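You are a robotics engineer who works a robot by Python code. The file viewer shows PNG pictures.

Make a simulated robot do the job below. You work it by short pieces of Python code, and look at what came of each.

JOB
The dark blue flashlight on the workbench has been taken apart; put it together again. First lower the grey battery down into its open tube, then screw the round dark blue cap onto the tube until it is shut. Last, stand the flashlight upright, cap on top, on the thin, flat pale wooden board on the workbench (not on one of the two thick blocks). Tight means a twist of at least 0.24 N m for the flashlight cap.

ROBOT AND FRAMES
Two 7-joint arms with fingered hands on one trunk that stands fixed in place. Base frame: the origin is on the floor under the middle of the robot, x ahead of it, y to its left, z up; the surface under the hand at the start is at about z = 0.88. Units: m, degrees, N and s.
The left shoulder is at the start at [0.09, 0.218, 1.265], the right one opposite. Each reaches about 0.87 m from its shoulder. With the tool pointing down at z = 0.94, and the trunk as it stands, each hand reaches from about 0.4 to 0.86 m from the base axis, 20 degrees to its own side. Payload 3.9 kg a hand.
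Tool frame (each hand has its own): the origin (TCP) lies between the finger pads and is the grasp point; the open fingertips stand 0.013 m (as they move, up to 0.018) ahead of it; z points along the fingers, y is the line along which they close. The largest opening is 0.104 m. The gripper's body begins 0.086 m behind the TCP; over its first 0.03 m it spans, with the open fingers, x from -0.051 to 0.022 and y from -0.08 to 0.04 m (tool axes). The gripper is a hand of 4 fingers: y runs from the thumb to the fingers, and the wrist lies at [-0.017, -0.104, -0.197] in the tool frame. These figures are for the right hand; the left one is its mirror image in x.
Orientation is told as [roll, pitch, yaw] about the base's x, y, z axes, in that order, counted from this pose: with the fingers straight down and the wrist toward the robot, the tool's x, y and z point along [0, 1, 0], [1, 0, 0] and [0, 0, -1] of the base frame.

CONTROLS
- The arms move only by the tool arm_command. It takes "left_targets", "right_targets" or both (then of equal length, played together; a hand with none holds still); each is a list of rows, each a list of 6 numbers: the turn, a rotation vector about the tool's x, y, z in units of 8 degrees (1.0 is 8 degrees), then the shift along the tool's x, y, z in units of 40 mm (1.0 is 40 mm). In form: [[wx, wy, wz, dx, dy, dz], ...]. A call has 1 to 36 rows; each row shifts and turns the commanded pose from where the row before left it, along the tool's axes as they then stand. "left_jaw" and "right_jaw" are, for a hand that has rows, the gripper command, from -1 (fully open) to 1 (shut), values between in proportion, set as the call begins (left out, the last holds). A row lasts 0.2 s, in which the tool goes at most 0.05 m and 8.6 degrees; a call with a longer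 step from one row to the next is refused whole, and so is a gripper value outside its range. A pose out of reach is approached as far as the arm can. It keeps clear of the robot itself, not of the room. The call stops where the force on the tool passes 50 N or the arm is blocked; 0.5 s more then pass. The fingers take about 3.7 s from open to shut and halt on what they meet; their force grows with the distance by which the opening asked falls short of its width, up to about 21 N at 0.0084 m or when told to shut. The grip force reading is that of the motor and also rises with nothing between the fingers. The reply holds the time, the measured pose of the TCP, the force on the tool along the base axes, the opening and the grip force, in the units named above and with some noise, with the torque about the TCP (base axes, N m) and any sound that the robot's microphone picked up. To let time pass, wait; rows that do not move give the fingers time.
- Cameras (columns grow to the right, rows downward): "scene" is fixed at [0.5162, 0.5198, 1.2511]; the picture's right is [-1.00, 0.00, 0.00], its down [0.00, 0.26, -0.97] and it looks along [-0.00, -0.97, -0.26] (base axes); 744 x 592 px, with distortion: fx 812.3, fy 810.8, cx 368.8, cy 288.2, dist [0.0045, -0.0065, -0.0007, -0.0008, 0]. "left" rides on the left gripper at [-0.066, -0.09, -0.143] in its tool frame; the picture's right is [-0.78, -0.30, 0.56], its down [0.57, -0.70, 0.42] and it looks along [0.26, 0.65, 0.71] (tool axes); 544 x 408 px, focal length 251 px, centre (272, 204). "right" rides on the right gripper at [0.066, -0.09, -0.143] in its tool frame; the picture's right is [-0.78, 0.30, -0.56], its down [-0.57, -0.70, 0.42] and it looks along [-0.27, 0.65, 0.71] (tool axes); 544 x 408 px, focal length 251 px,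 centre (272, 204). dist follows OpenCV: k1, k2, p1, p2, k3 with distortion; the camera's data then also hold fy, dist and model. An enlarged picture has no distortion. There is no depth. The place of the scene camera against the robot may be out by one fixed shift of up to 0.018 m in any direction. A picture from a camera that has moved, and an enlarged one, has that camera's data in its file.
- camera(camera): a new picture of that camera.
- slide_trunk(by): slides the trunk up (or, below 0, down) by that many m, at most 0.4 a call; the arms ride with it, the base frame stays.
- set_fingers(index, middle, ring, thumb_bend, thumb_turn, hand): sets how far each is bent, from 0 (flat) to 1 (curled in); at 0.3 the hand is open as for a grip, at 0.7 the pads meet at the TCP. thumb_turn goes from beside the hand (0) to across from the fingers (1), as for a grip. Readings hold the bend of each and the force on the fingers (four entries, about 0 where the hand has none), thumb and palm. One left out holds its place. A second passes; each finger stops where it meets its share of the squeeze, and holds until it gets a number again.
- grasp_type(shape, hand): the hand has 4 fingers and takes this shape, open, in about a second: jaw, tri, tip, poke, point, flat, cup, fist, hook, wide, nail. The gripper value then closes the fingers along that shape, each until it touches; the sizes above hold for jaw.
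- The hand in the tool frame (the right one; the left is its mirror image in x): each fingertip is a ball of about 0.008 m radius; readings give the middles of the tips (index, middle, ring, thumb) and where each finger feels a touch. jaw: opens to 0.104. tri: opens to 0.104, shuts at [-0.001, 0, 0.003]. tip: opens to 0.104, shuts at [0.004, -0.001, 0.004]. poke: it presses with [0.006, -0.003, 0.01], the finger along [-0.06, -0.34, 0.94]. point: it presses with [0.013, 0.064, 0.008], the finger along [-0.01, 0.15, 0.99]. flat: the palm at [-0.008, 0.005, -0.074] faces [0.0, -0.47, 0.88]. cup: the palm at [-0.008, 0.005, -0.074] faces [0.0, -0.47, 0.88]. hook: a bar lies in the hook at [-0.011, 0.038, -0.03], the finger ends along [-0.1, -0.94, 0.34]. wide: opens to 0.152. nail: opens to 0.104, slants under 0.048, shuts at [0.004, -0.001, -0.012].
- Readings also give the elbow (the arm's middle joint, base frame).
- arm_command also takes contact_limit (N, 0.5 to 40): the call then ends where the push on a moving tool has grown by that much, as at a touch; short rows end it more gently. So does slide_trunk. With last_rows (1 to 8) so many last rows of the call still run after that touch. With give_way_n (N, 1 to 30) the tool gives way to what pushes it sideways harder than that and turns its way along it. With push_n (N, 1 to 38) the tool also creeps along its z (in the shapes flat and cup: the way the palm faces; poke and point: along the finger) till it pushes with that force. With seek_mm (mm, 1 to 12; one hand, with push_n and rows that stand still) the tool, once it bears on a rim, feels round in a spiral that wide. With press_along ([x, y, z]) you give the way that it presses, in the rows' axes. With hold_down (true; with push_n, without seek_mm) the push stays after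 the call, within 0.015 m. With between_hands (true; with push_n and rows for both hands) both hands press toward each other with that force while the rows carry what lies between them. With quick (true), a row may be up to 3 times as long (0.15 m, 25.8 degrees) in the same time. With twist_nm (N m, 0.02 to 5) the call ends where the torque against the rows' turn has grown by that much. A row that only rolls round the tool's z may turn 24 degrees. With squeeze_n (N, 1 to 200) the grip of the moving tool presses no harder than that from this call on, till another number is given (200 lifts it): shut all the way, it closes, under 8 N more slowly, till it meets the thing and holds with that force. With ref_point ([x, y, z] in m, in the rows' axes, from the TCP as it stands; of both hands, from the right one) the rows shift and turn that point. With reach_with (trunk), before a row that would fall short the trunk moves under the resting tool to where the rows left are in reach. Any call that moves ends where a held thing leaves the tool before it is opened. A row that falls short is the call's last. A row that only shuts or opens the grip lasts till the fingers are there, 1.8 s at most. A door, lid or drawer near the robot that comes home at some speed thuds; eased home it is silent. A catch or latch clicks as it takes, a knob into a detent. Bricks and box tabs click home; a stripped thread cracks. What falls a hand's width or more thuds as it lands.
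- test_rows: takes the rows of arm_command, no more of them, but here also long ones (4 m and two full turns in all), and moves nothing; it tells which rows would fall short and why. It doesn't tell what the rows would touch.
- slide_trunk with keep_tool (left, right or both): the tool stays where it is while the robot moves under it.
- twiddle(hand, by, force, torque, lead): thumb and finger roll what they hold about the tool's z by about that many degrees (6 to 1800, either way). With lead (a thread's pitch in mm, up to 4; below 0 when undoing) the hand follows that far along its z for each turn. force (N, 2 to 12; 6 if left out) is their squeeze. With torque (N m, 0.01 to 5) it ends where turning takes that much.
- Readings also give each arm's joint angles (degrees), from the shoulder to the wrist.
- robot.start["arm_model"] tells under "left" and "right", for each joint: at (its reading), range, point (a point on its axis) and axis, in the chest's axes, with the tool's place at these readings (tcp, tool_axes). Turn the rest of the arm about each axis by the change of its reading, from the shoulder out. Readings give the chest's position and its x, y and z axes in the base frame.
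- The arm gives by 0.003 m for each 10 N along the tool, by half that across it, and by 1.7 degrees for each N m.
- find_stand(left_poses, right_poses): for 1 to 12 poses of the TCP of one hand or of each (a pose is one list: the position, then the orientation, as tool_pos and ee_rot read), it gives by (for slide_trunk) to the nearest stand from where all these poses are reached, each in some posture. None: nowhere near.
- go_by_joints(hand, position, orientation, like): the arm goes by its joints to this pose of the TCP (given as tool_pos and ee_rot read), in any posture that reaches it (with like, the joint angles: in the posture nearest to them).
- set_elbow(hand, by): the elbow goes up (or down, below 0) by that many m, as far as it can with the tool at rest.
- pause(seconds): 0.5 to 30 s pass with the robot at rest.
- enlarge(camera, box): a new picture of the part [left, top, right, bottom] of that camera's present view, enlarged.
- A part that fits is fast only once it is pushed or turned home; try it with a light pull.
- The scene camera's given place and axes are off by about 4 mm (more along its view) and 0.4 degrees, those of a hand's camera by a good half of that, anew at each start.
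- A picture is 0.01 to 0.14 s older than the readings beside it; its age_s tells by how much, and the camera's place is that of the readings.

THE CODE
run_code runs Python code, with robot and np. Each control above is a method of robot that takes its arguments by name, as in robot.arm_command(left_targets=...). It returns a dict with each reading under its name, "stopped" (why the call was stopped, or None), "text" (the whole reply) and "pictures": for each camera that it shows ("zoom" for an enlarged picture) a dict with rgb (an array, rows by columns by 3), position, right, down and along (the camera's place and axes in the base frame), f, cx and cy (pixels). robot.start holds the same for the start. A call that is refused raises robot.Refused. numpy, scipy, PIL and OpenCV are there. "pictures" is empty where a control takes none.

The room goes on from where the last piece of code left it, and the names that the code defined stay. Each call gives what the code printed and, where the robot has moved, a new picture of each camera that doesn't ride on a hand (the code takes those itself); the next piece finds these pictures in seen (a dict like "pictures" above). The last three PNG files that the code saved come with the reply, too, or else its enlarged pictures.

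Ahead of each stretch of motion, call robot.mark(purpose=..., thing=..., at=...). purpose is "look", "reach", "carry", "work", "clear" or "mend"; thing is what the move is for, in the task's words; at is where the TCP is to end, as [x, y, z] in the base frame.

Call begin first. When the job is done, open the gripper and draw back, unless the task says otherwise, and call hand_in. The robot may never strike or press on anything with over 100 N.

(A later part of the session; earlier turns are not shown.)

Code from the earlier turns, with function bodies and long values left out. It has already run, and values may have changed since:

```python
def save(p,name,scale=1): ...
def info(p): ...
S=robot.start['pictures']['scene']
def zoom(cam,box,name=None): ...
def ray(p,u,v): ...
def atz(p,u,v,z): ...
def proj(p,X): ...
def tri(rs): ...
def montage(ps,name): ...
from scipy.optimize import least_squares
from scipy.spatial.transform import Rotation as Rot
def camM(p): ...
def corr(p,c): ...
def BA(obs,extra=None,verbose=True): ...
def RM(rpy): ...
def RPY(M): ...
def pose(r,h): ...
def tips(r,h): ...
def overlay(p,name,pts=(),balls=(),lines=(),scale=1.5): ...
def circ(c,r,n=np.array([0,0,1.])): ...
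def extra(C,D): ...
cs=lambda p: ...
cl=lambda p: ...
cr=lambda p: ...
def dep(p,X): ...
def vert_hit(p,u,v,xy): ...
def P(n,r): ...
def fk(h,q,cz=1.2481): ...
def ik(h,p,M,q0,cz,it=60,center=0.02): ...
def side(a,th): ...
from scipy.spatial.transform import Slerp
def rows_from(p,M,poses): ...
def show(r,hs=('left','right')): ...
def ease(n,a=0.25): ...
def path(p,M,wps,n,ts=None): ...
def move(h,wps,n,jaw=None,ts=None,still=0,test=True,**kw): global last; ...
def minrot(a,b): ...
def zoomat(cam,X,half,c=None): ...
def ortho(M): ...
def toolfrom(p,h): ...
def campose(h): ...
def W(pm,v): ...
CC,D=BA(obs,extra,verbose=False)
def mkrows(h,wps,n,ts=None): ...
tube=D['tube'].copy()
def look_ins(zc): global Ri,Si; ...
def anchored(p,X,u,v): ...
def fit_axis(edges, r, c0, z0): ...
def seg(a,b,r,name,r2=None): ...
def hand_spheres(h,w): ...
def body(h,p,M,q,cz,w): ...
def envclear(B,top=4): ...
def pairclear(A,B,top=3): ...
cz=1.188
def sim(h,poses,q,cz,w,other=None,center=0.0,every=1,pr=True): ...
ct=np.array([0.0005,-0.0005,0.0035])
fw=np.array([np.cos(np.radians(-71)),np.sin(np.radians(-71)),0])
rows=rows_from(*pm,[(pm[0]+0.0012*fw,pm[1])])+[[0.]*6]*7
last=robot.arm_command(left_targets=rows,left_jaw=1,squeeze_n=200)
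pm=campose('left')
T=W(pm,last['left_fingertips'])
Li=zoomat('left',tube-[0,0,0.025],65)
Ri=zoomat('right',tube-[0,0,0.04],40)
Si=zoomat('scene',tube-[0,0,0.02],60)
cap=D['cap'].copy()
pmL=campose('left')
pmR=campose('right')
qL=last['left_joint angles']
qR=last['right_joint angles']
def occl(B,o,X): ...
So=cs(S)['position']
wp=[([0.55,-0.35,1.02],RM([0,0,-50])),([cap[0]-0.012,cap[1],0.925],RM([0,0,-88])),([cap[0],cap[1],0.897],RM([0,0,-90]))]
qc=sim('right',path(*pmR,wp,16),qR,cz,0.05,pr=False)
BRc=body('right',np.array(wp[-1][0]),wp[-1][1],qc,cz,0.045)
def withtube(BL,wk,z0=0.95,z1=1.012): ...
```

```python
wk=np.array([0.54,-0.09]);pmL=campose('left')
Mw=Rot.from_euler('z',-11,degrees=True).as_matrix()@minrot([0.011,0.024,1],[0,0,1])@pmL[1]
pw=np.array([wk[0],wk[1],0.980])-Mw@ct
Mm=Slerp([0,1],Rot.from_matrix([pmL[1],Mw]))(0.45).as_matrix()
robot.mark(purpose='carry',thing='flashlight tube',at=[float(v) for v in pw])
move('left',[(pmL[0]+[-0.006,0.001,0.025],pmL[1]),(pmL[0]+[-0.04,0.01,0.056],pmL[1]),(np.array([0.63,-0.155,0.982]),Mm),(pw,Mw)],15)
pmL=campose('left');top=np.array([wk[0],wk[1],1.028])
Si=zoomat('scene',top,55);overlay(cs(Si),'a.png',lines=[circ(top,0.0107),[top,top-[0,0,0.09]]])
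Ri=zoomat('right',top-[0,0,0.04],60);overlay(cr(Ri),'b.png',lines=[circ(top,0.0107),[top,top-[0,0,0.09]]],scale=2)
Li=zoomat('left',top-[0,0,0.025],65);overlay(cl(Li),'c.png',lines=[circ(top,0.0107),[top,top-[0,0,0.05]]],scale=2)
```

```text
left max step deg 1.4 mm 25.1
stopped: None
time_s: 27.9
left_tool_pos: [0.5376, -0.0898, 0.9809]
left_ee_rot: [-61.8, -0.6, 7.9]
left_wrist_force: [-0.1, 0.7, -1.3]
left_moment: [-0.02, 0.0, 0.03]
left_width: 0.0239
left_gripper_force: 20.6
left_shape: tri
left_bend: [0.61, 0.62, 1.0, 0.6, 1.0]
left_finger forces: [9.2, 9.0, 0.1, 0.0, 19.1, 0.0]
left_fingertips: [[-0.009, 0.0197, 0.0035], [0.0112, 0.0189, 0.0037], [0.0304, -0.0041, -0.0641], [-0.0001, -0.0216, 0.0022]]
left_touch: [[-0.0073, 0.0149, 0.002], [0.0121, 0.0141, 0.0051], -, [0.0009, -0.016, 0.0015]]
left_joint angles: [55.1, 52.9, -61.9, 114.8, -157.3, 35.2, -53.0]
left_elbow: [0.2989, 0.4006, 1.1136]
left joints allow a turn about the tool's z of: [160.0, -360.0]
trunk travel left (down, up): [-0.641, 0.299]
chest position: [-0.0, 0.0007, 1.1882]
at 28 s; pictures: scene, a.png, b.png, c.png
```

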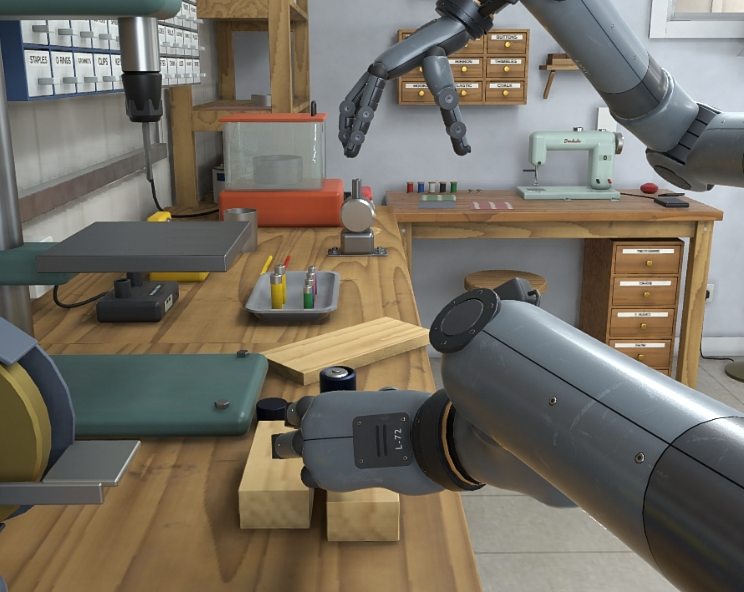

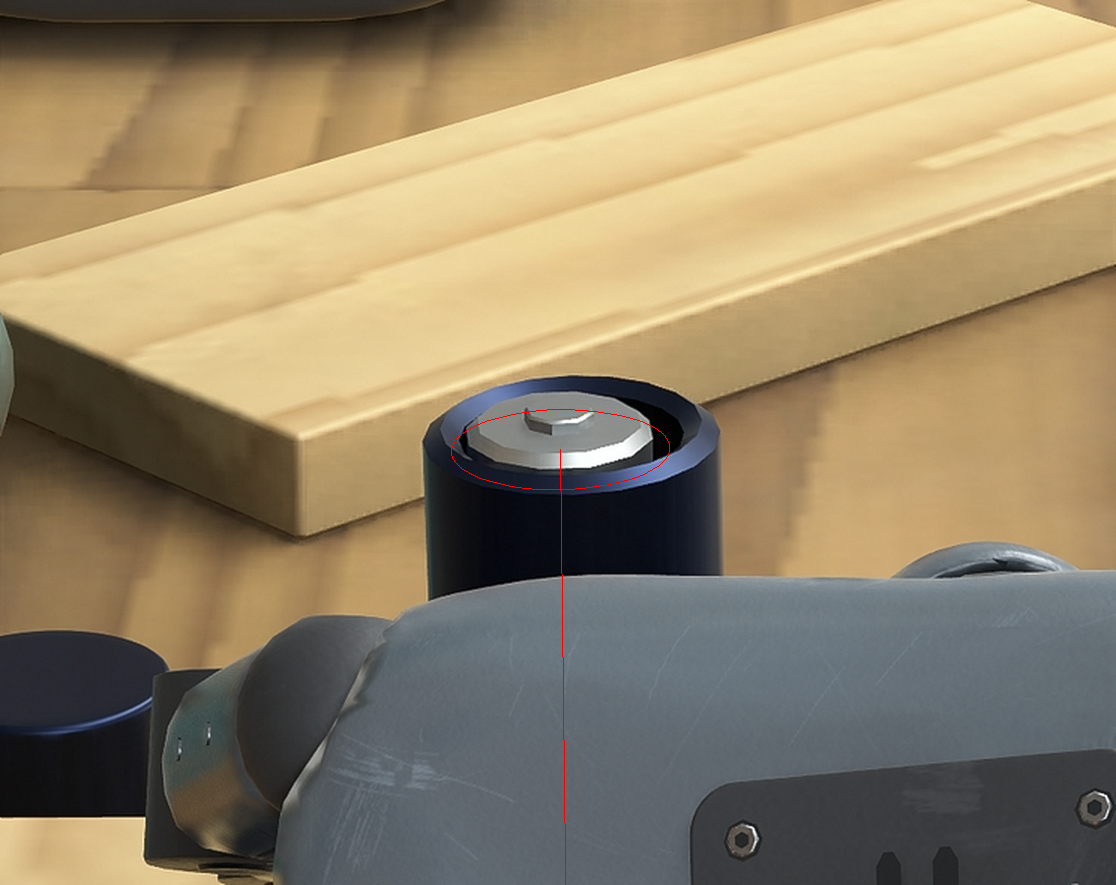

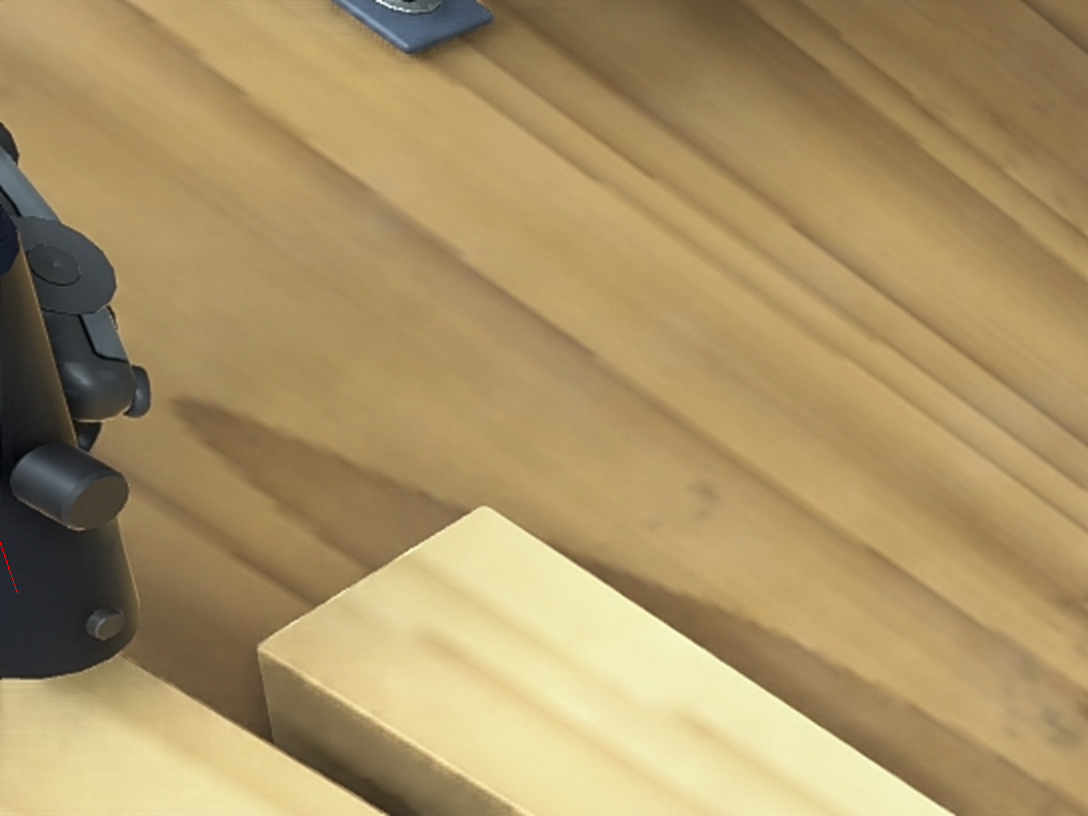

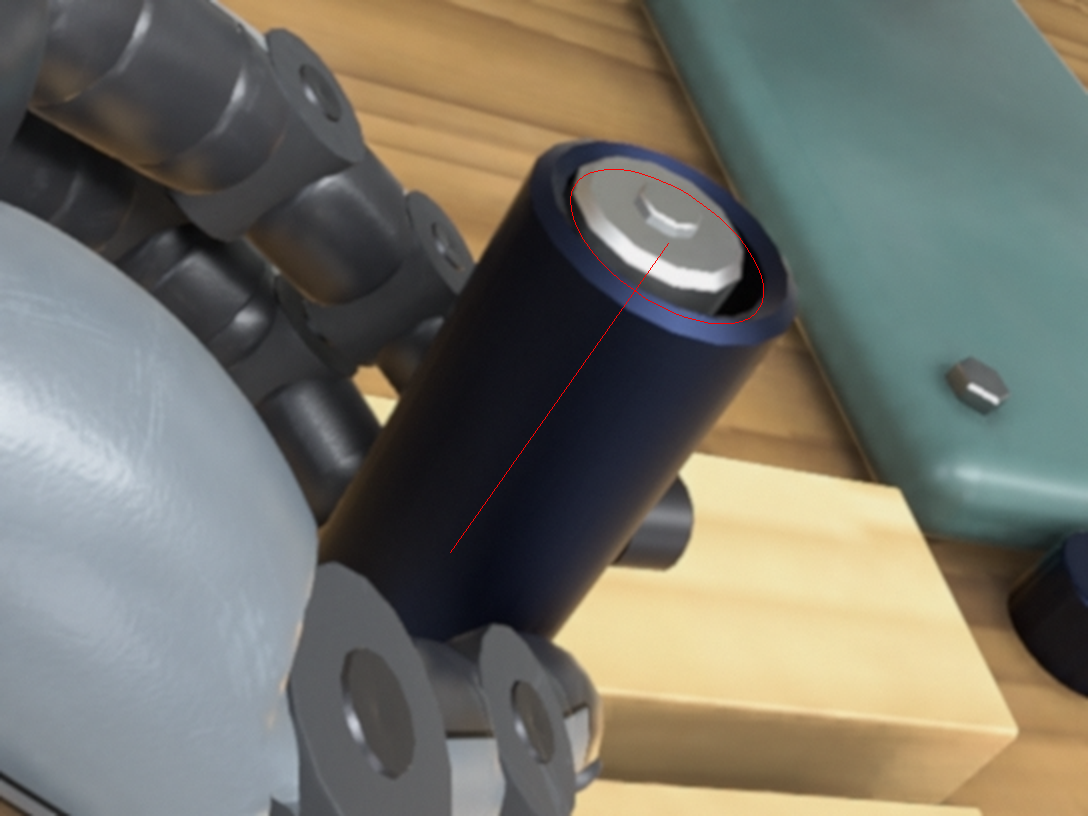

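```python
top,e=tri([ray(cs(Si),572/1.5,428/1.5),ray(cl(Li),665/2,237/2)]);print('tube top',top,e)
Sa=anchored(cs(Si),top,572/1.5,428/1.5);La=anchored(cl(Li),top,665/2,237/2)
ed=[(Sa,u/1.5,v/1.5) for u,v in[(424,450),(429,597),(720,445),(722,572)]]+[(La,u/2,v/2) for u,v in[(530,173),(380,430),(772,345),(556,634)]]
x,res=fit_axis(ed,0.0143,top,top[2]);print(x,res,np.degrees(x[2:4]))
robot.mark(purpose='reach',thing='dark blue cap',at=[float(cap[0]),float(cap[1]),0.898])
last=robot.grasp_type(shape='tri',hand='right')
pmR=campose('right');BL=withtube(body('left',*pmL,last['left_joint angles'],cz,0.025),wk)
wp=[([0.55,-0.35,1.03],RM([0,0,-48])),([cap[0]-0.008,cap[1],0.926],RM([0,0,-88]))]
sim('right',path(*pmR,wp,15),last['right_joint angles'],cz,0.05,other=BL,every=3)
move('right',wp,15,jaw=0.05)
Rc2=zoomat('right',cap+[0,-0.01,0],50);T=W(campose('right'),last['right_fingertips'])
overlay(cr(Rc2),'a.png',pts=[cap],lines=[circ(cap,0.0175)],balls=[(t,0.008) for t in T[[0,1,3]]],scale=2)
Sc2=zoomat('scene',cap,55);overlay(cs(Sc2),'b.png',pts=[cap],balls=[(t,0.008) for t in T[[0,1,3]]])
print(T)
```

```text
tube top [ 0.5386 -0.0881  1.0303] [0.0005852274029648892, 0.0005852274029648804]
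[ 0.5387 -0.0881  0.0124  0.0193  0.0143] [ 0.1   0.08  0.13  0.1  -0.17 -0.03 -0.2  -0.02] [0.7079 1.103 ]
0 [ 0.473 -0.381  1.174] [  5.  82.  29. 127.  81. -92.  35.] 0.0 [(162, 'dtable', 'middle'), (186, 'dhead', 'middle'), (195, 'chuck', 'middle')] [(('index', 'tube'), 301)]
3 [ 0.499 -0.37   1.124] [  4.  88.  16. 130.  70. -86.  56.] 0.0 [(119, 'dtable', 'middle'), (174, 'chuck', 'middle'), (182, 'dhead', 'palm')] [(('cam', 'cam'), 263)]
6 [ 0.537 -0.355  1.054] [ 31.  87. -26. 128.  55. -92.  86.] 0.0 [(73, 'dtable', 'index'), (149, 'chuck', 'index'), (149, 'dbase', 'index')] [(('cam', 'tube'), 203)]
9 [ 0.574 -0.341  0.989] [  42.   68.  -42.  114.   43. -107.  106.] 0.0 [(46, 'dtable', 'index'), (78, 'dbase', 'index'), (87, 'A', 'thumb')] [(('housing', 'tube'), 139)]
12 [ 0.605 -0.328  0.937] [  50.   55.  -51.   97.   42. -113.  123.] 0.0033 [(24, 'dbase', 'index'), (33, 'dtable', 'cam'), (44, 'A', 'thumb')] [(('housing', 'tube'), 70)]
14 [ 0.611 -0.325  0.926] [  53.   54.  -55.   93.   45. -113.  128.] 0.0014 [(14, 'dbase', 'index'), (25, 'dtable', 'flange'), (34, 'bench', 'middle')] [(('housing', 'tube'), 60)]
right max step deg 7.8 mm 27.6
stopped: None
time_s: 32.3
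right_tool_pos: [0.61, -0.3263, 0.9257]
right_ee_rot: [-0.1, 0.0, -88.2]
right_wrist_force: [-0.2, -0.5, -0.7]
right_moment: [0.01, 0.0, -0.01]
right_width: 0.0498
right_gripper_force: 0.1
right_shape: tri
right_bend: [0.51, 0.51, 0.95, 0.52, 1.0]
right_finger forces: [0.1, 0.0, 0.0, 0.0, 0.1, 0.0]
right_fingertips: [[0.0105, 0.0319, 0.0037], [-0.0112, 0.0327, 0.005], [-0.0298, -0.008, -0.0545], [-0.0002, -0.0336, 0.0032]]
right_joint angles: [53.3, 54.5, -55.9, 93.5, 45.9, -112.8, 128.5]
right_elbow: [0.2934, -0.4094, 1.1141]
right joints allow a turn about the tool's z of: [50.0, -280.0]
trunk travel left (down, up): [-0.641, 0.299]
chest position: [-0.0, 0.0004, 1.1863]
[[ 0.6243 -0.3573  0.922 ]
 [ 0.6026 -0.3588  0.9208]
 [ 0.5829 -0.3188  0.9804]
 [ 0.6114 -0.2922  0.9226]]
at 32 s; pictures: scene, a.png, b.png
```

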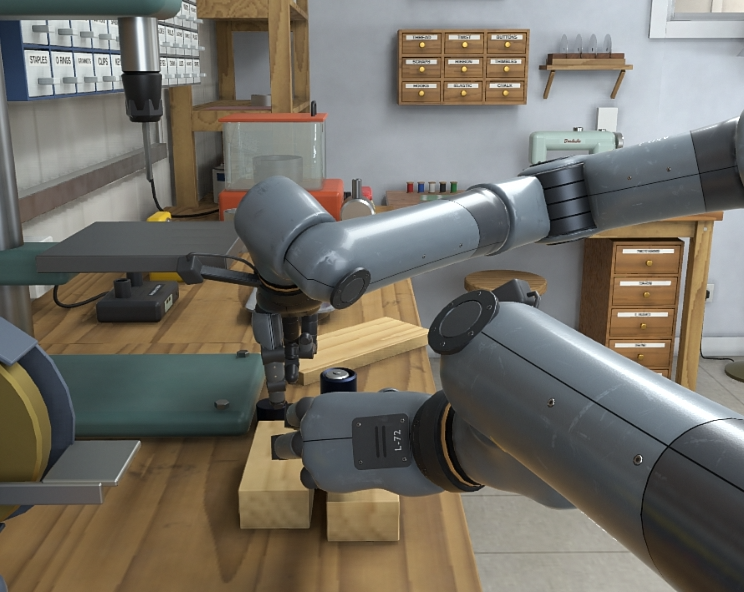

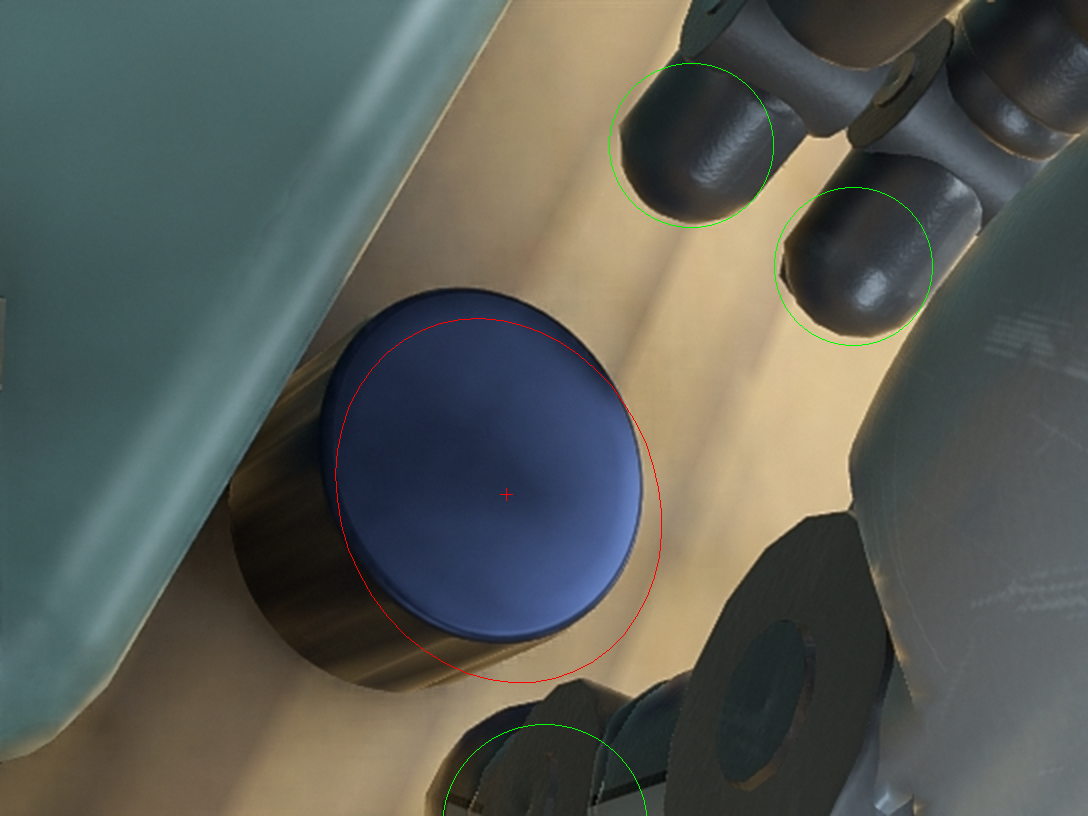

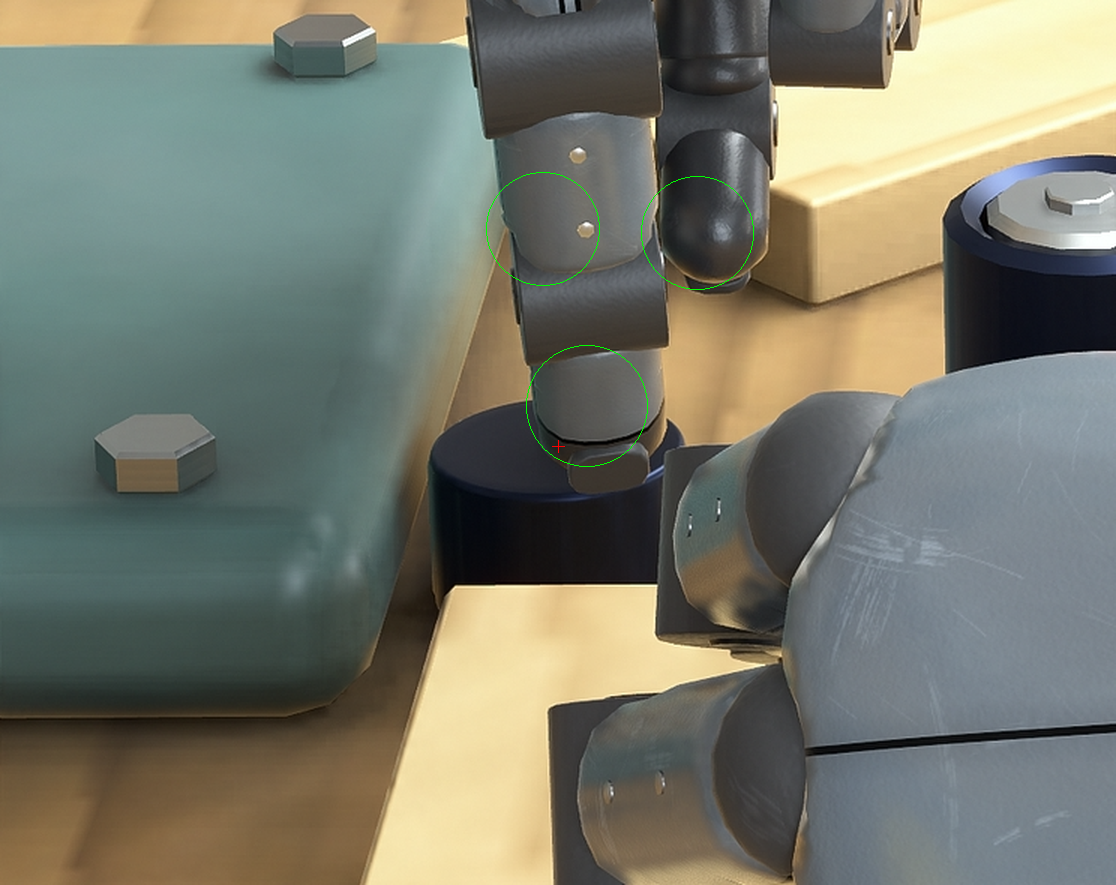

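```python
q=cr(Rc2);pmR=toolfrom(Rc2,'right');print(pmR[0],RPY(pmR[1]))
def fitcirc(P):
    P=np.array(P);s=least_squares(lambda x:np.linalg.norm(P[:,:2]-x[:2],axis=1)-x[2],[*P[:,:2].mean(0),0.017]);return s.x
tp=[(465,288),(540,312),(600,370),(635,440),(642,490),(625,565),(575,622),(500,643),(420,620),(360,560),(327,480),(322,420),(345,345),(400,299)]
bp=[(230,500),(240,570),(275,635),(330,677),(395,691)]
for z in(0.900,0.902,0.904): print(z,fitcirc([atz(q,u/2,v/2,z) for u,v in tp]),fitcirc([atz(q,u/2,v/2,z-0.0215) for u,v in bp]))
print('base edge',atz(q,505/2,8/2,0.902),atz(q,300/2,360/2,0.902),atz(q,150/2,615/2,0.902))
Rc3=zoomat('right',D['bolt'],34);overlay(cr(Rc3),'a.png',pts=[D['bolt']],scale=2)
Lc=zoomat('left',cap+[0,0,0.01],45);overlay(cl(Lc),'b.png',pts=[D['bolt'],cap],lines=[circ(cap,0.0175)],balls=[(t,0.008) for t in T[[0,1,3]]],scale=2)
```

```text
[ 0.6127 -0.3258  0.9258] [ -0.1888   0.0737 -88.0962]
0.9 [ 0.6217 -0.3289  0.0175] [ 0.6217 -0.3283  0.017 ]
0.902 [ 0.6224 -0.3278  0.0172] [ 0.6223 -0.3273  0.0168]
0.904 [ 0.623  -0.3266  0.017 ] [ 0.6228 -0.3263  0.0167]
base edge [ 0.6431 -0.3737  0.902 ] [ 0.6428 -0.325   0.902 ] [ 0.6428 -0.2976  0.902 ]
at 32 s; pictures: a.png, b.png
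```

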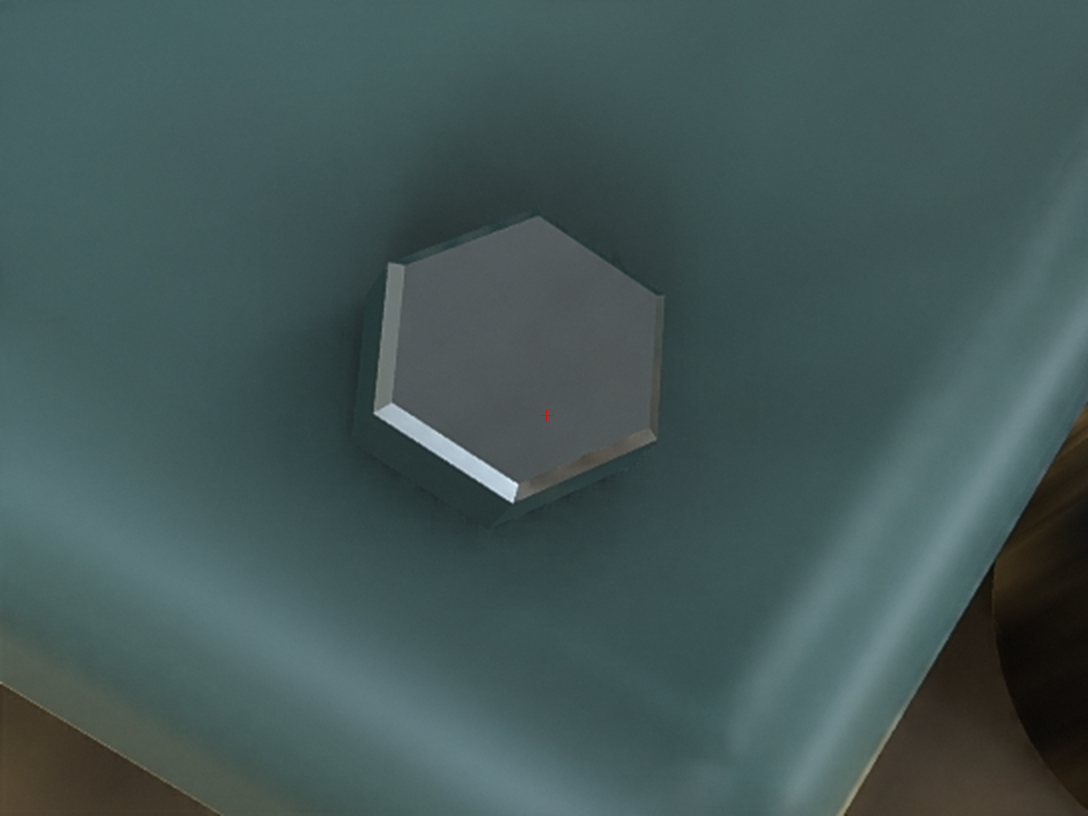

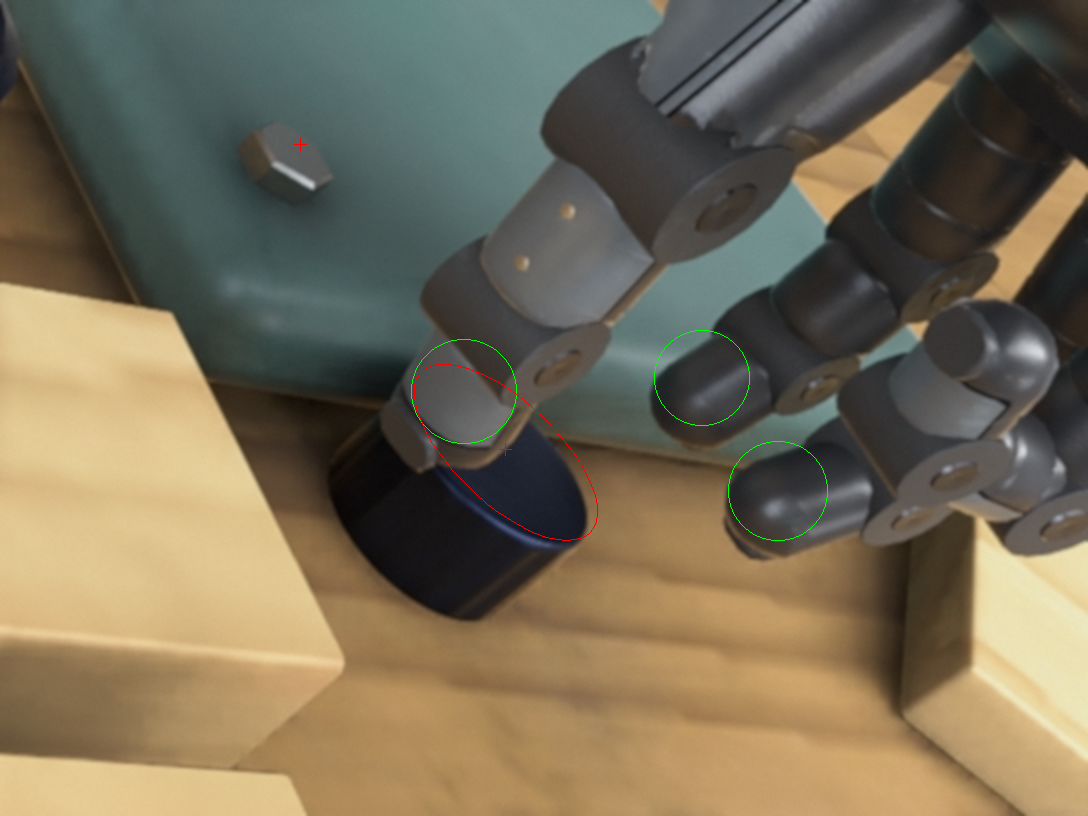

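```python
pmR=campose('right');Mc=RM([0,0,-90]);tg=pmR[0]+[0.0084,-0.0018-0.0006,0];
move('right',[([tg[0]-0.001,tg[1],0.916],RM([0,0,-89.3])),([tg[0],tg[1],0.8978],Mc)],7,contact_limit=4,jaw=0.12)
Rc2=zoomat('right',cap+[0,-0.005,0],50);pmR=campose('right');T=W(pmR,last['right_fingertips']);print(pmR[0],T)
overlay(cr(Rc2),'a.png',pts=[W(pmR,[-0.0005,-0.0005,-0.0047])],lines=[circ(W(pmR,[-0.0005,-0.0005,-0.0047]),0.0172)],balls=[(t,0.008) for t in T[[0,1,3]]],scale=2)
Sc2=zoomat('scene',cap,55);overlay(cs(Sc2),'b.png')
Lc=zoomat('left',cap+[0,0,0.0],45);overlay(cl(Lc),'c.png',scale=2)
```

```text
right max step deg 0.6 mm 5.8
stopped: None
time_s: 34.1
right_tool_pos: [0.6195, -0.3297, 0.8969]
right_ee_rot: [0.1, -0.1, -90.0]
right_wrist_force: [0.2, -0.5, -0.4]
right_moment: [0.01, 0.0, -0.01]
right_width: 0.0461
right_gripper_force: 0.0
right_shape: tri
right_bend: [0.52, 0.52, 0.95, 0.53, 1.0]
right_finger forces: [0.0, 0.1, 0.0, 0.1, 0.1, 0.0]
right_fingertips: [[0.0088, 0.0317, 0.0047], [-0.0108, 0.0309, 0.0046], [-0.0298, -0.008, -0.0545], [0.0005, -0.0318, 0.0025]]
right_joint angles: [55.0, 53.1, -61.1, 88.7, 47.1, -108.6, 131.1]
right_elbow: [0.2976, -0.398, 1.1144]
right joints allow a turn about the tool's z of: [50.0, -220.0]
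trunk travel left (down, up): [-0.641, 0.299]
chest position: [0.0001, 0.0005, 1.1866]
[ 0.6211 -0.328   0.897 ] [[ 0.63   -0.3597  0.8923]
 [ 0.6104 -0.3589  0.8923]
 [ 0.5911 -0.3201  0.9514]
 [ 0.6215 -0.2962  0.8944]]
at 34 s; pictures: scene, a.png, b.png, c.png
```

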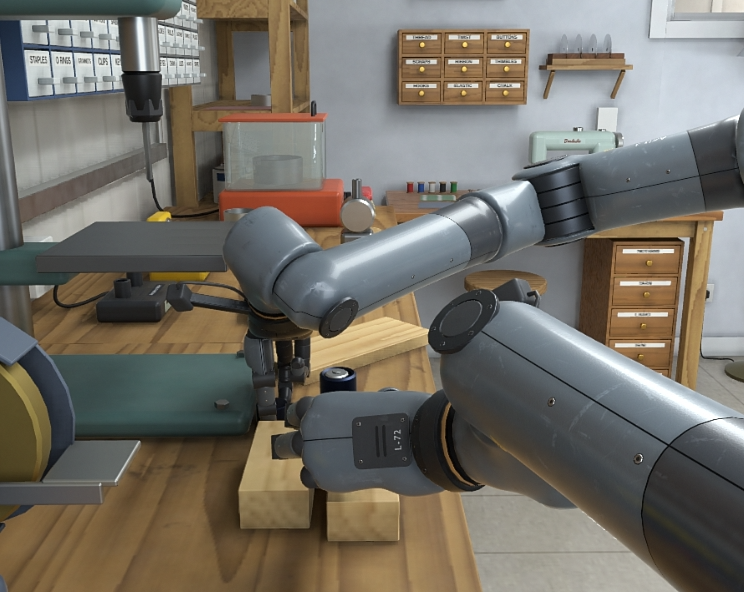

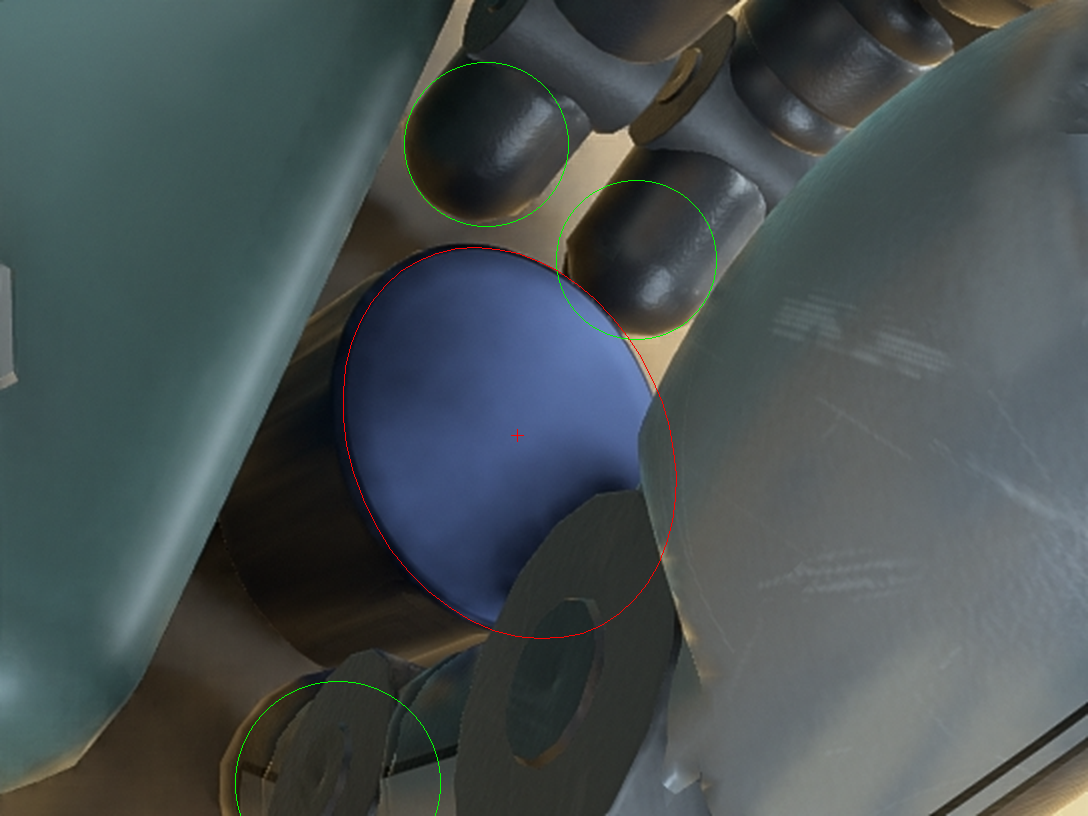

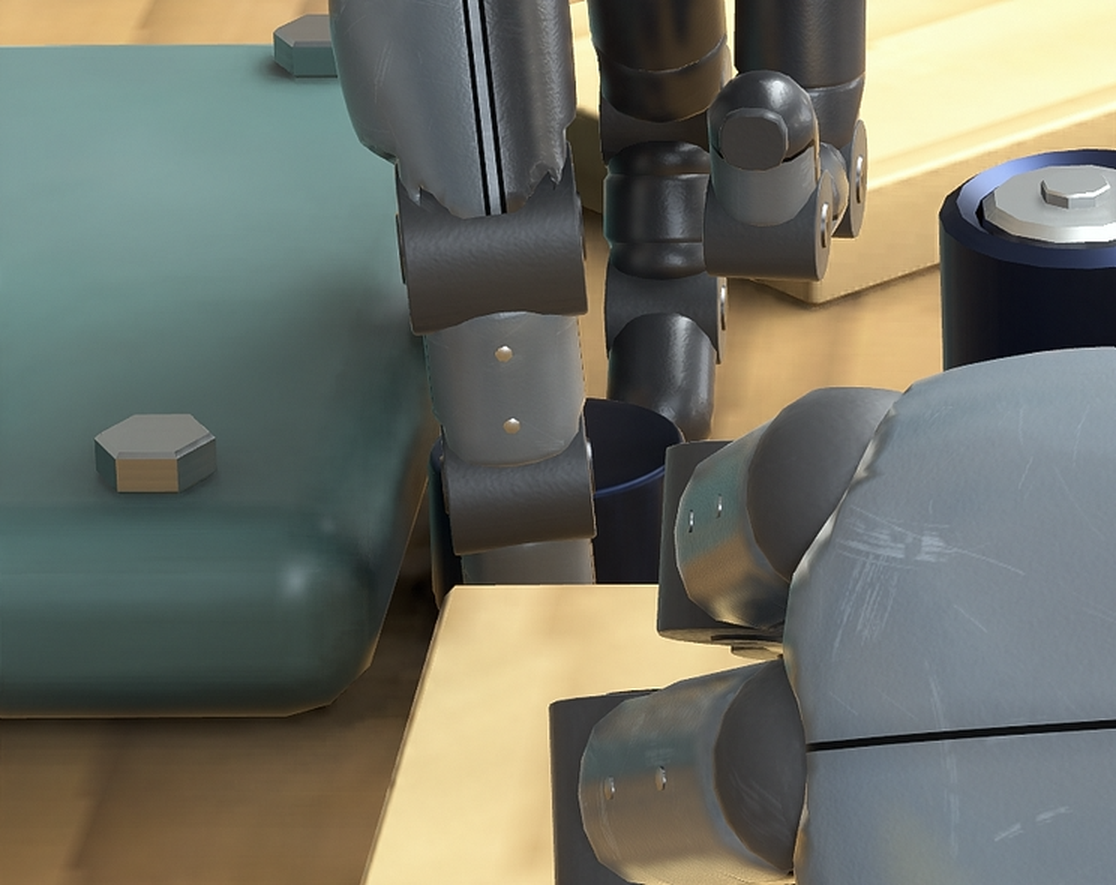

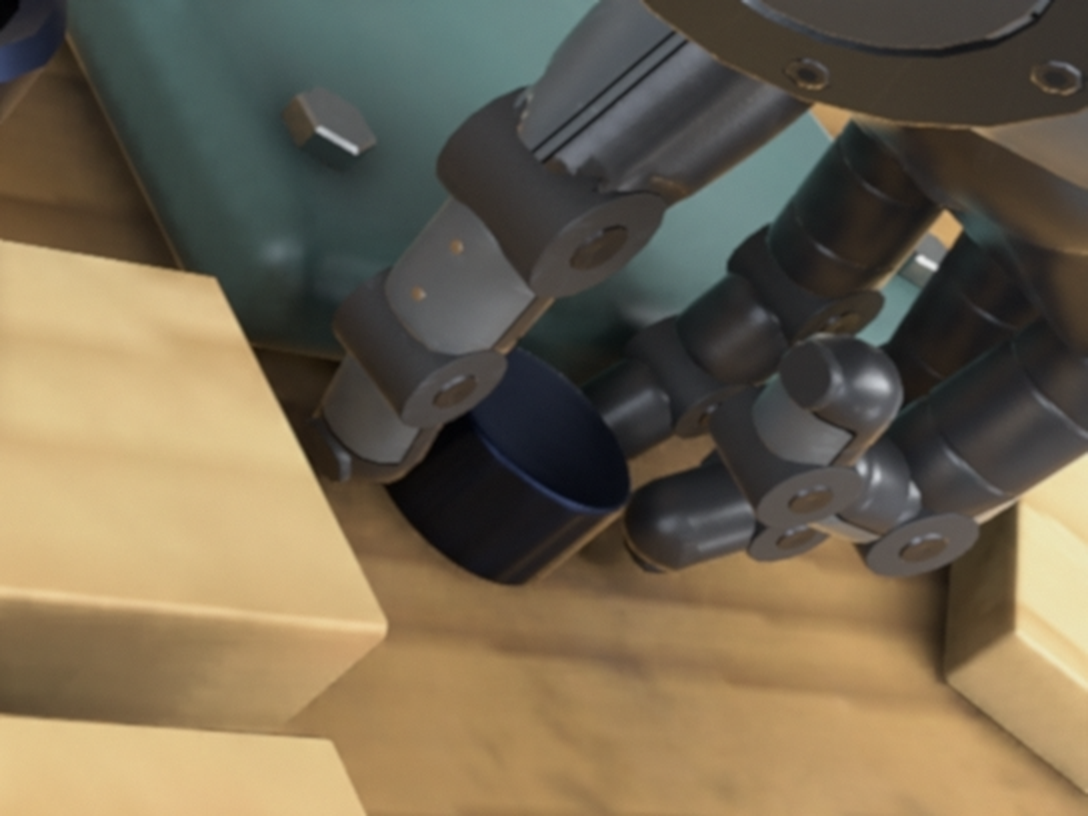

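```python
last=robot.arm_command(right_targets=[[0.]*6],right_jaw=1,squeeze_n=12);show(last)
Rc2=zoomat('right',cap+[0,-0.005,0],50);pmR=campose('right');T=W(pmR,last['right_fingertips']);print(pmR[0],T)
overlay(cr(Rc2),'a.png',pts=[W(pmR,[-0.0005,-0.0005,-0.0047])],lines=[circ(W(pmR,[-0.0005,-0.0005,-0.0047]),0.0172)],balls=[(t,0.008) for t in T[[0,1,3]]],scale=2)
Lc=zoomat('left',cap+[0,0,0.0],45);overlay(cl(Lc),'c.png',scale=2)
```

```text
stopped: None
time_s: 35.8
left_tool_pos: [0.539, -0.0878, 0.9809]
left_ee_rot: [-61.8, -0.6, 7.9]
left_wrist_force: [0.6, 0.2, -0.8]
left_mean force: [0.19, -0.07, -1.04]
left_moment: [0.01, 0.0, -0.02]
left_width: 0.0236
left_gripper_force: 21.0
left_shape: tri
left_bend: [0.61, 0.62, 1.0, 0.6, 1.0]
left_finger forces: [9.3, 9.0, 0.0, 0.1, 19.0, 0.1]
left_fingertips: [[-0.0093, 0.0191, 0.004], [0.0112, 0.0189, 0.0037], [0.0305, -0.0035, -0.065], [-0.0004, -0.0209, 0.0031]]
left_touch: [[-0.0065, 0.0149, 0.0021], [0.0119, 0.0134, 0.0051], -, [0.0009, -0.0159, 0.0022]]
left_joint angles: [55.1, 52.8, -62.0, 114.7, -157.2, 35.1, -53.1]
left_elbow: [0.2989, 0.4006, 1.1136]
right_tool_pos: [0.6195, -0.3296, 0.897]
right_ee_rot: [0.1, 0.0, -90.0]
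right_wrist_force: [-0.6, -0.2, -0.1]
right_mean force: [0.04, 0.16, 0.12]
right_moment: [0.0, 0.03, 0.0]
right_width: 0.0269
right_gripper_force: 11.5
right_shape: tri
right_bend: [0.6, 0.6, 0.99, 0.6, 1.0]
right_finger forces: [5.5, 4.6, 0.1, 0.0, 9.9, 0.1]
right_fingertips: [[0.0085, 0.0208, 0.0037], [-0.0109, 0.0209, 0.0039], [-0.0301, -0.0073, -0.0593], [0.0004, -0.0236, 0.003]]
right_touch: [[0.0056, 0.0152, 0.0042], [-0.0094, 0.016, 0.0035], -, [-0.0001, -0.0163, 0.0041]]
right_joint angles: [55.0, 53.1, -61.1, 88.7, 47.1, -108.6, 131.1]
right_elbow: [0.3006, -0.4016, 1.114]
right joints allow a turn about the tool's z of: [50.0, -220.0]
trunk travel left (down, up): [-0.641, 0.299]
chest position: [0.0001, 0.0005, 1.1866]
[ 0.6211 -0.3279  0.8971] [[ 0.6297 -0.3486  0.8934]
 [ 0.6103 -0.3488  0.8932]
 [ 0.5908 -0.3207  0.9563]
 [ 0.6214 -0.3043  0.8941]]
at 36 s; pictures: scene, a.png, c.png
```

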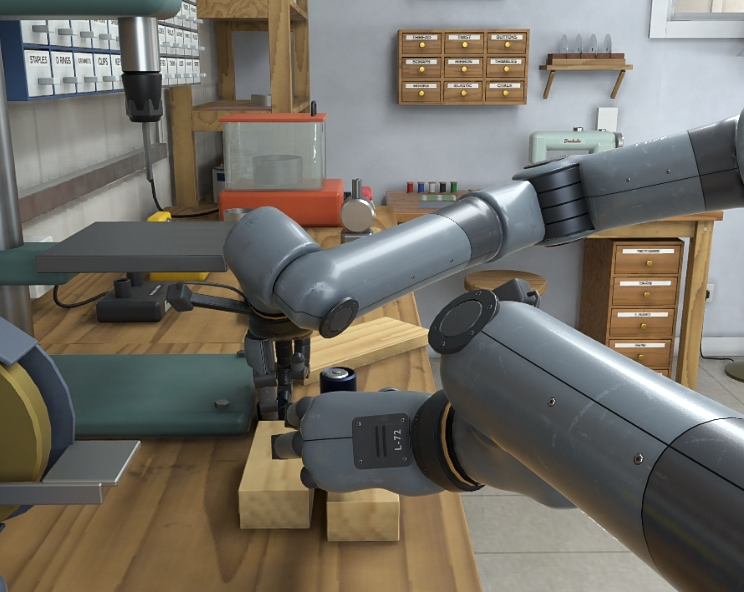

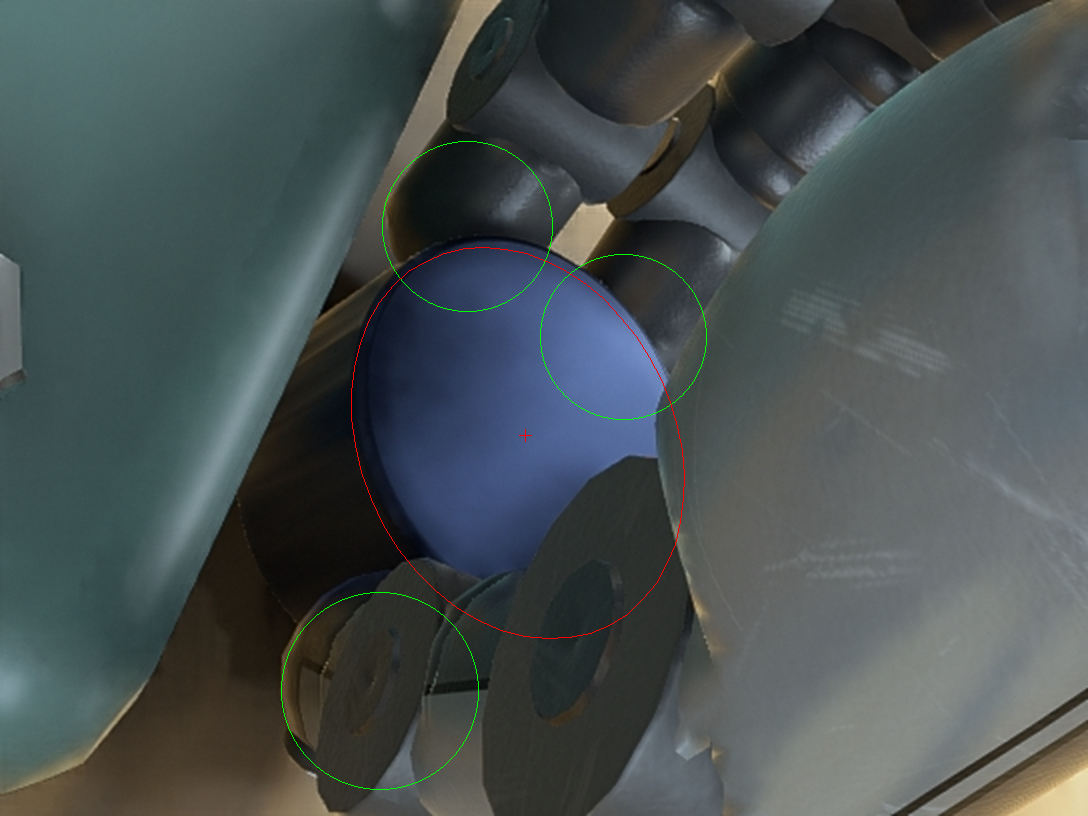

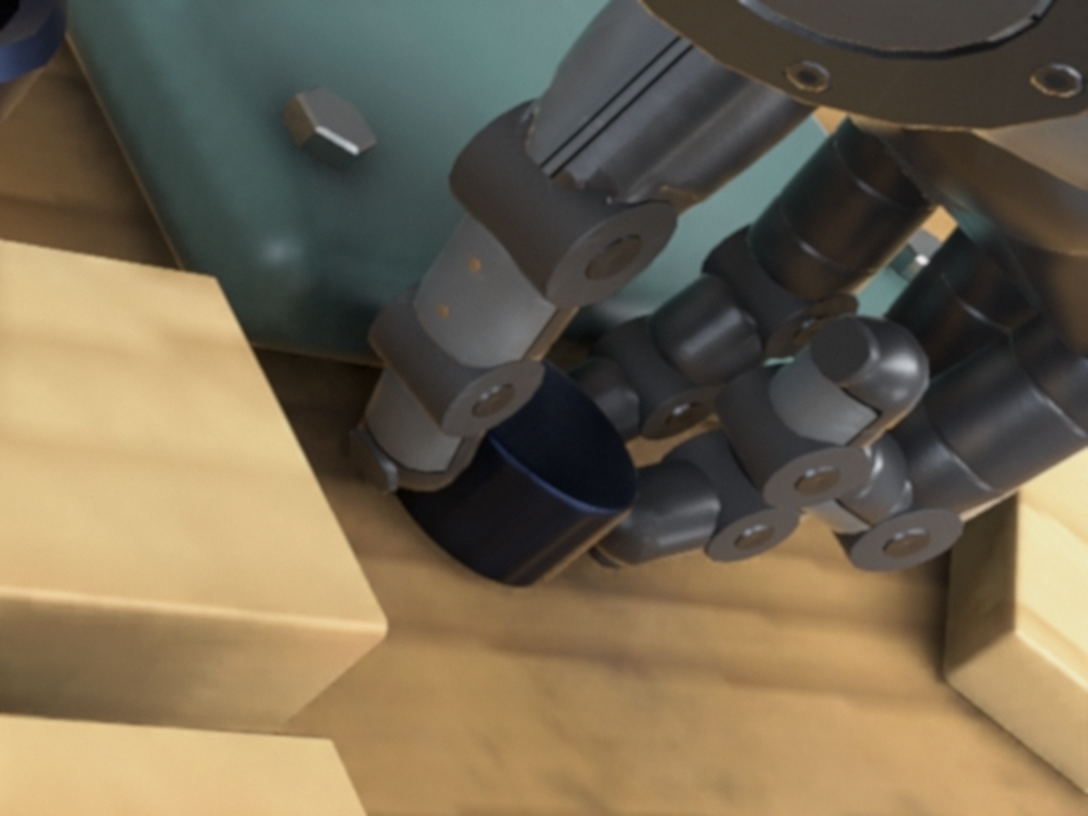

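```python
def ease(n,a=None):
    a=min(0.25,4.0/n) if a is None else a
    t=np.linspace(0,1,2001);v=np.clip(np.minimum(t,1-t)/a,0.15,1);s=np.cumsum(v);s=(s-s[0])/(s[-1]-s[0])
    return np.interp(np.arange(1,n+1)/n,t,s)
def avgpose(h):
    a=campose(h);b=pose(last,h);return (a[0]+b[0])/2,ortho(a[1]+b[1])
cc=np.array([-0.001,0,0]);M1=RM([0,0,145]);pmR=avgpose('right');cz=last['chest position'][2]
e1=np.array([top[0],top[1]-0.0005,1.0565])-M1@cc
wp=[(pmR[0]+[-0.008,0,0.022],RM([0,0,-86])),([0.575,-0.32,0.975],RM([0,0,-50])),([0.54,-0.27,1.04],RM([0,0,15])),([0.536,-0.17,1.072],RM([0,0,85])),(e1+[0,-0.008,0.012],RM([0,0,132])),(e1,M1)]
ts=np.array([0,14,50,115,185,232,245])/245
pl=path(*pmR,wp,34,ts);rows=rows_from(*pmR,pl);print(np.abs(np.array(rows)[:,:3]).max()*8)
BL=withtube(body('left',*avgpose('left'),last['left_joint angles'],cz,0.025),top[:2])
q=sim('right',pl,last['right_joint angles'],cz,0.03,other=BL,every=3)
print(robot.test_rows(right_targets=rows)['text'])
print(robot.test_rows(right_targets=rows_from(*pmR,pl[1::3]+[pl[-1]]+[(e1-[0,0,0.026],RM([0,0,y])) for y in(145,100,50,0,-25)]))['text'])
```

```text
8.142239946826214
0 [ 0.62  -0.329  0.899] [  55.   53.  -61.   89.   47. -109.  131.] 0.0 [(1, 'dbase', 'index'), (7, 'bench', 'middle'), (22, 'dtable', 'flange')] [(('housing', 'tube'), 51)]
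3 [ 0.61  -0.329  0.923] [  55.   58.  -60.   96.   47. -108.  127.] 0.0 [(13, 'dbase', 'index'), (29, 'dtable', 'flange'), (31, 'bench', 'middle')] [(('housing', 'tube'), 66)]
6 [ 0.583 -0.323  0.963] [ 51.  72. -57. 115.  47. -98. 110.] 0.0 [(40, 'dtable', 'index'), (53, 'dbase', 'index'), (63, 'A', 'thumb')] [(('cam', 'tube'), 120)]
9 [ 0.564 -0.312  0.994] [ 48.  85. -53. 126.  50. -82.  92.] 0.0 [(47, 'dtable', 'index'), (85, 'A', 'thumb'), (87, 'dbase', 'index')] [(('cam', 'tube'), 131)]
12 [ 0.548 -0.294  1.02 ] [ 46.  95. -48. 131.  59. -65.  70.] 0.0 [(56, 'dtable', 'middle'), (99, 'A', 'index'), (110, 'B', 'thumb')] [(('cam', 'cam'), 163)]
15 [ 0.54  -0.271  1.04 ] [ 47.  99. -46. 131.  75. -52.  41.] 0.0 [(60, 'dtable', 'middle'), (110, 'A', 'index'), (114, 'B', 'index')] [(('index', 'tube'), 146)]
18 [ 0.538 -0.241  1.055] [ 51.  95. -43. 125.  96. -53.   8.] 0.0 [(71, 'dtable', 'ring'), (125, 'A', 'middle'), (125, 'B', 'index')] [(('index', 'tube'), 113)]
21 [ 0.536 -0.204  1.068] [ 56.  85. -41. 117. 111. -63. -19.] 0.0 [(104, 'dtable', 'ring'), (138, 'A', 'middle'), (138, 'B', 'middle')] [(('index', 'tube'), 81)]
24 [ 0.536 -0.166  1.072] [ 61.  72. -41. 107. 117. -77. -40.] 0.0 [(120, 'dhead', 'housing'), (137, 'dtable', 'flange'), (142, 'B', 'middle')] [(('middle', 'tube'), 54)]
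27 [ 0.537 -0.124  1.071] [ 68.  59. -43.  96. 120. -91. -58.] 0.0 [(115, 'dhead', 'housing'), (141, 'B', 'middle'), (143, 'A', 'middle')] [(('middle', 'tube'), 32)]
30 [ 0.538 -0.095  1.067] [  73.   47.  -46.   85.  121. -104.  -75.] 0.0 [(137, 'B', 'index'), (139, 'A', 'thumb'), (144, 'guard', 'palm')] [(('middle', 'tube'), 30)]
33 [ 0.538 -0.089  1.056] [  74.   44.  -47.   81.  120. -109.  -83.] 0.0 [(127, 'B', 'index'), (128, 'A', 'thumb'), (128, 'guard', 'flange')] [(('middle', 'tube'), 23)]
every row is in reach
right fingertips at the last pose, as now bent (base frame): [[0.515, -0.084, 1.052], [0.527, -0.067, 1.052], [0.56, -0.068, 1.117], [0.556, -0.101, 1.054]]
every row is in reach
right fingertips at the last pose, as now bent (base frame): [[0.56, -0.089, 1.027], [0.552, -0.107, 1.027], [0.518, -0.113, 1.091], [0.516, -0.079, 1.028]]
at 36 s; pictures: scene
```

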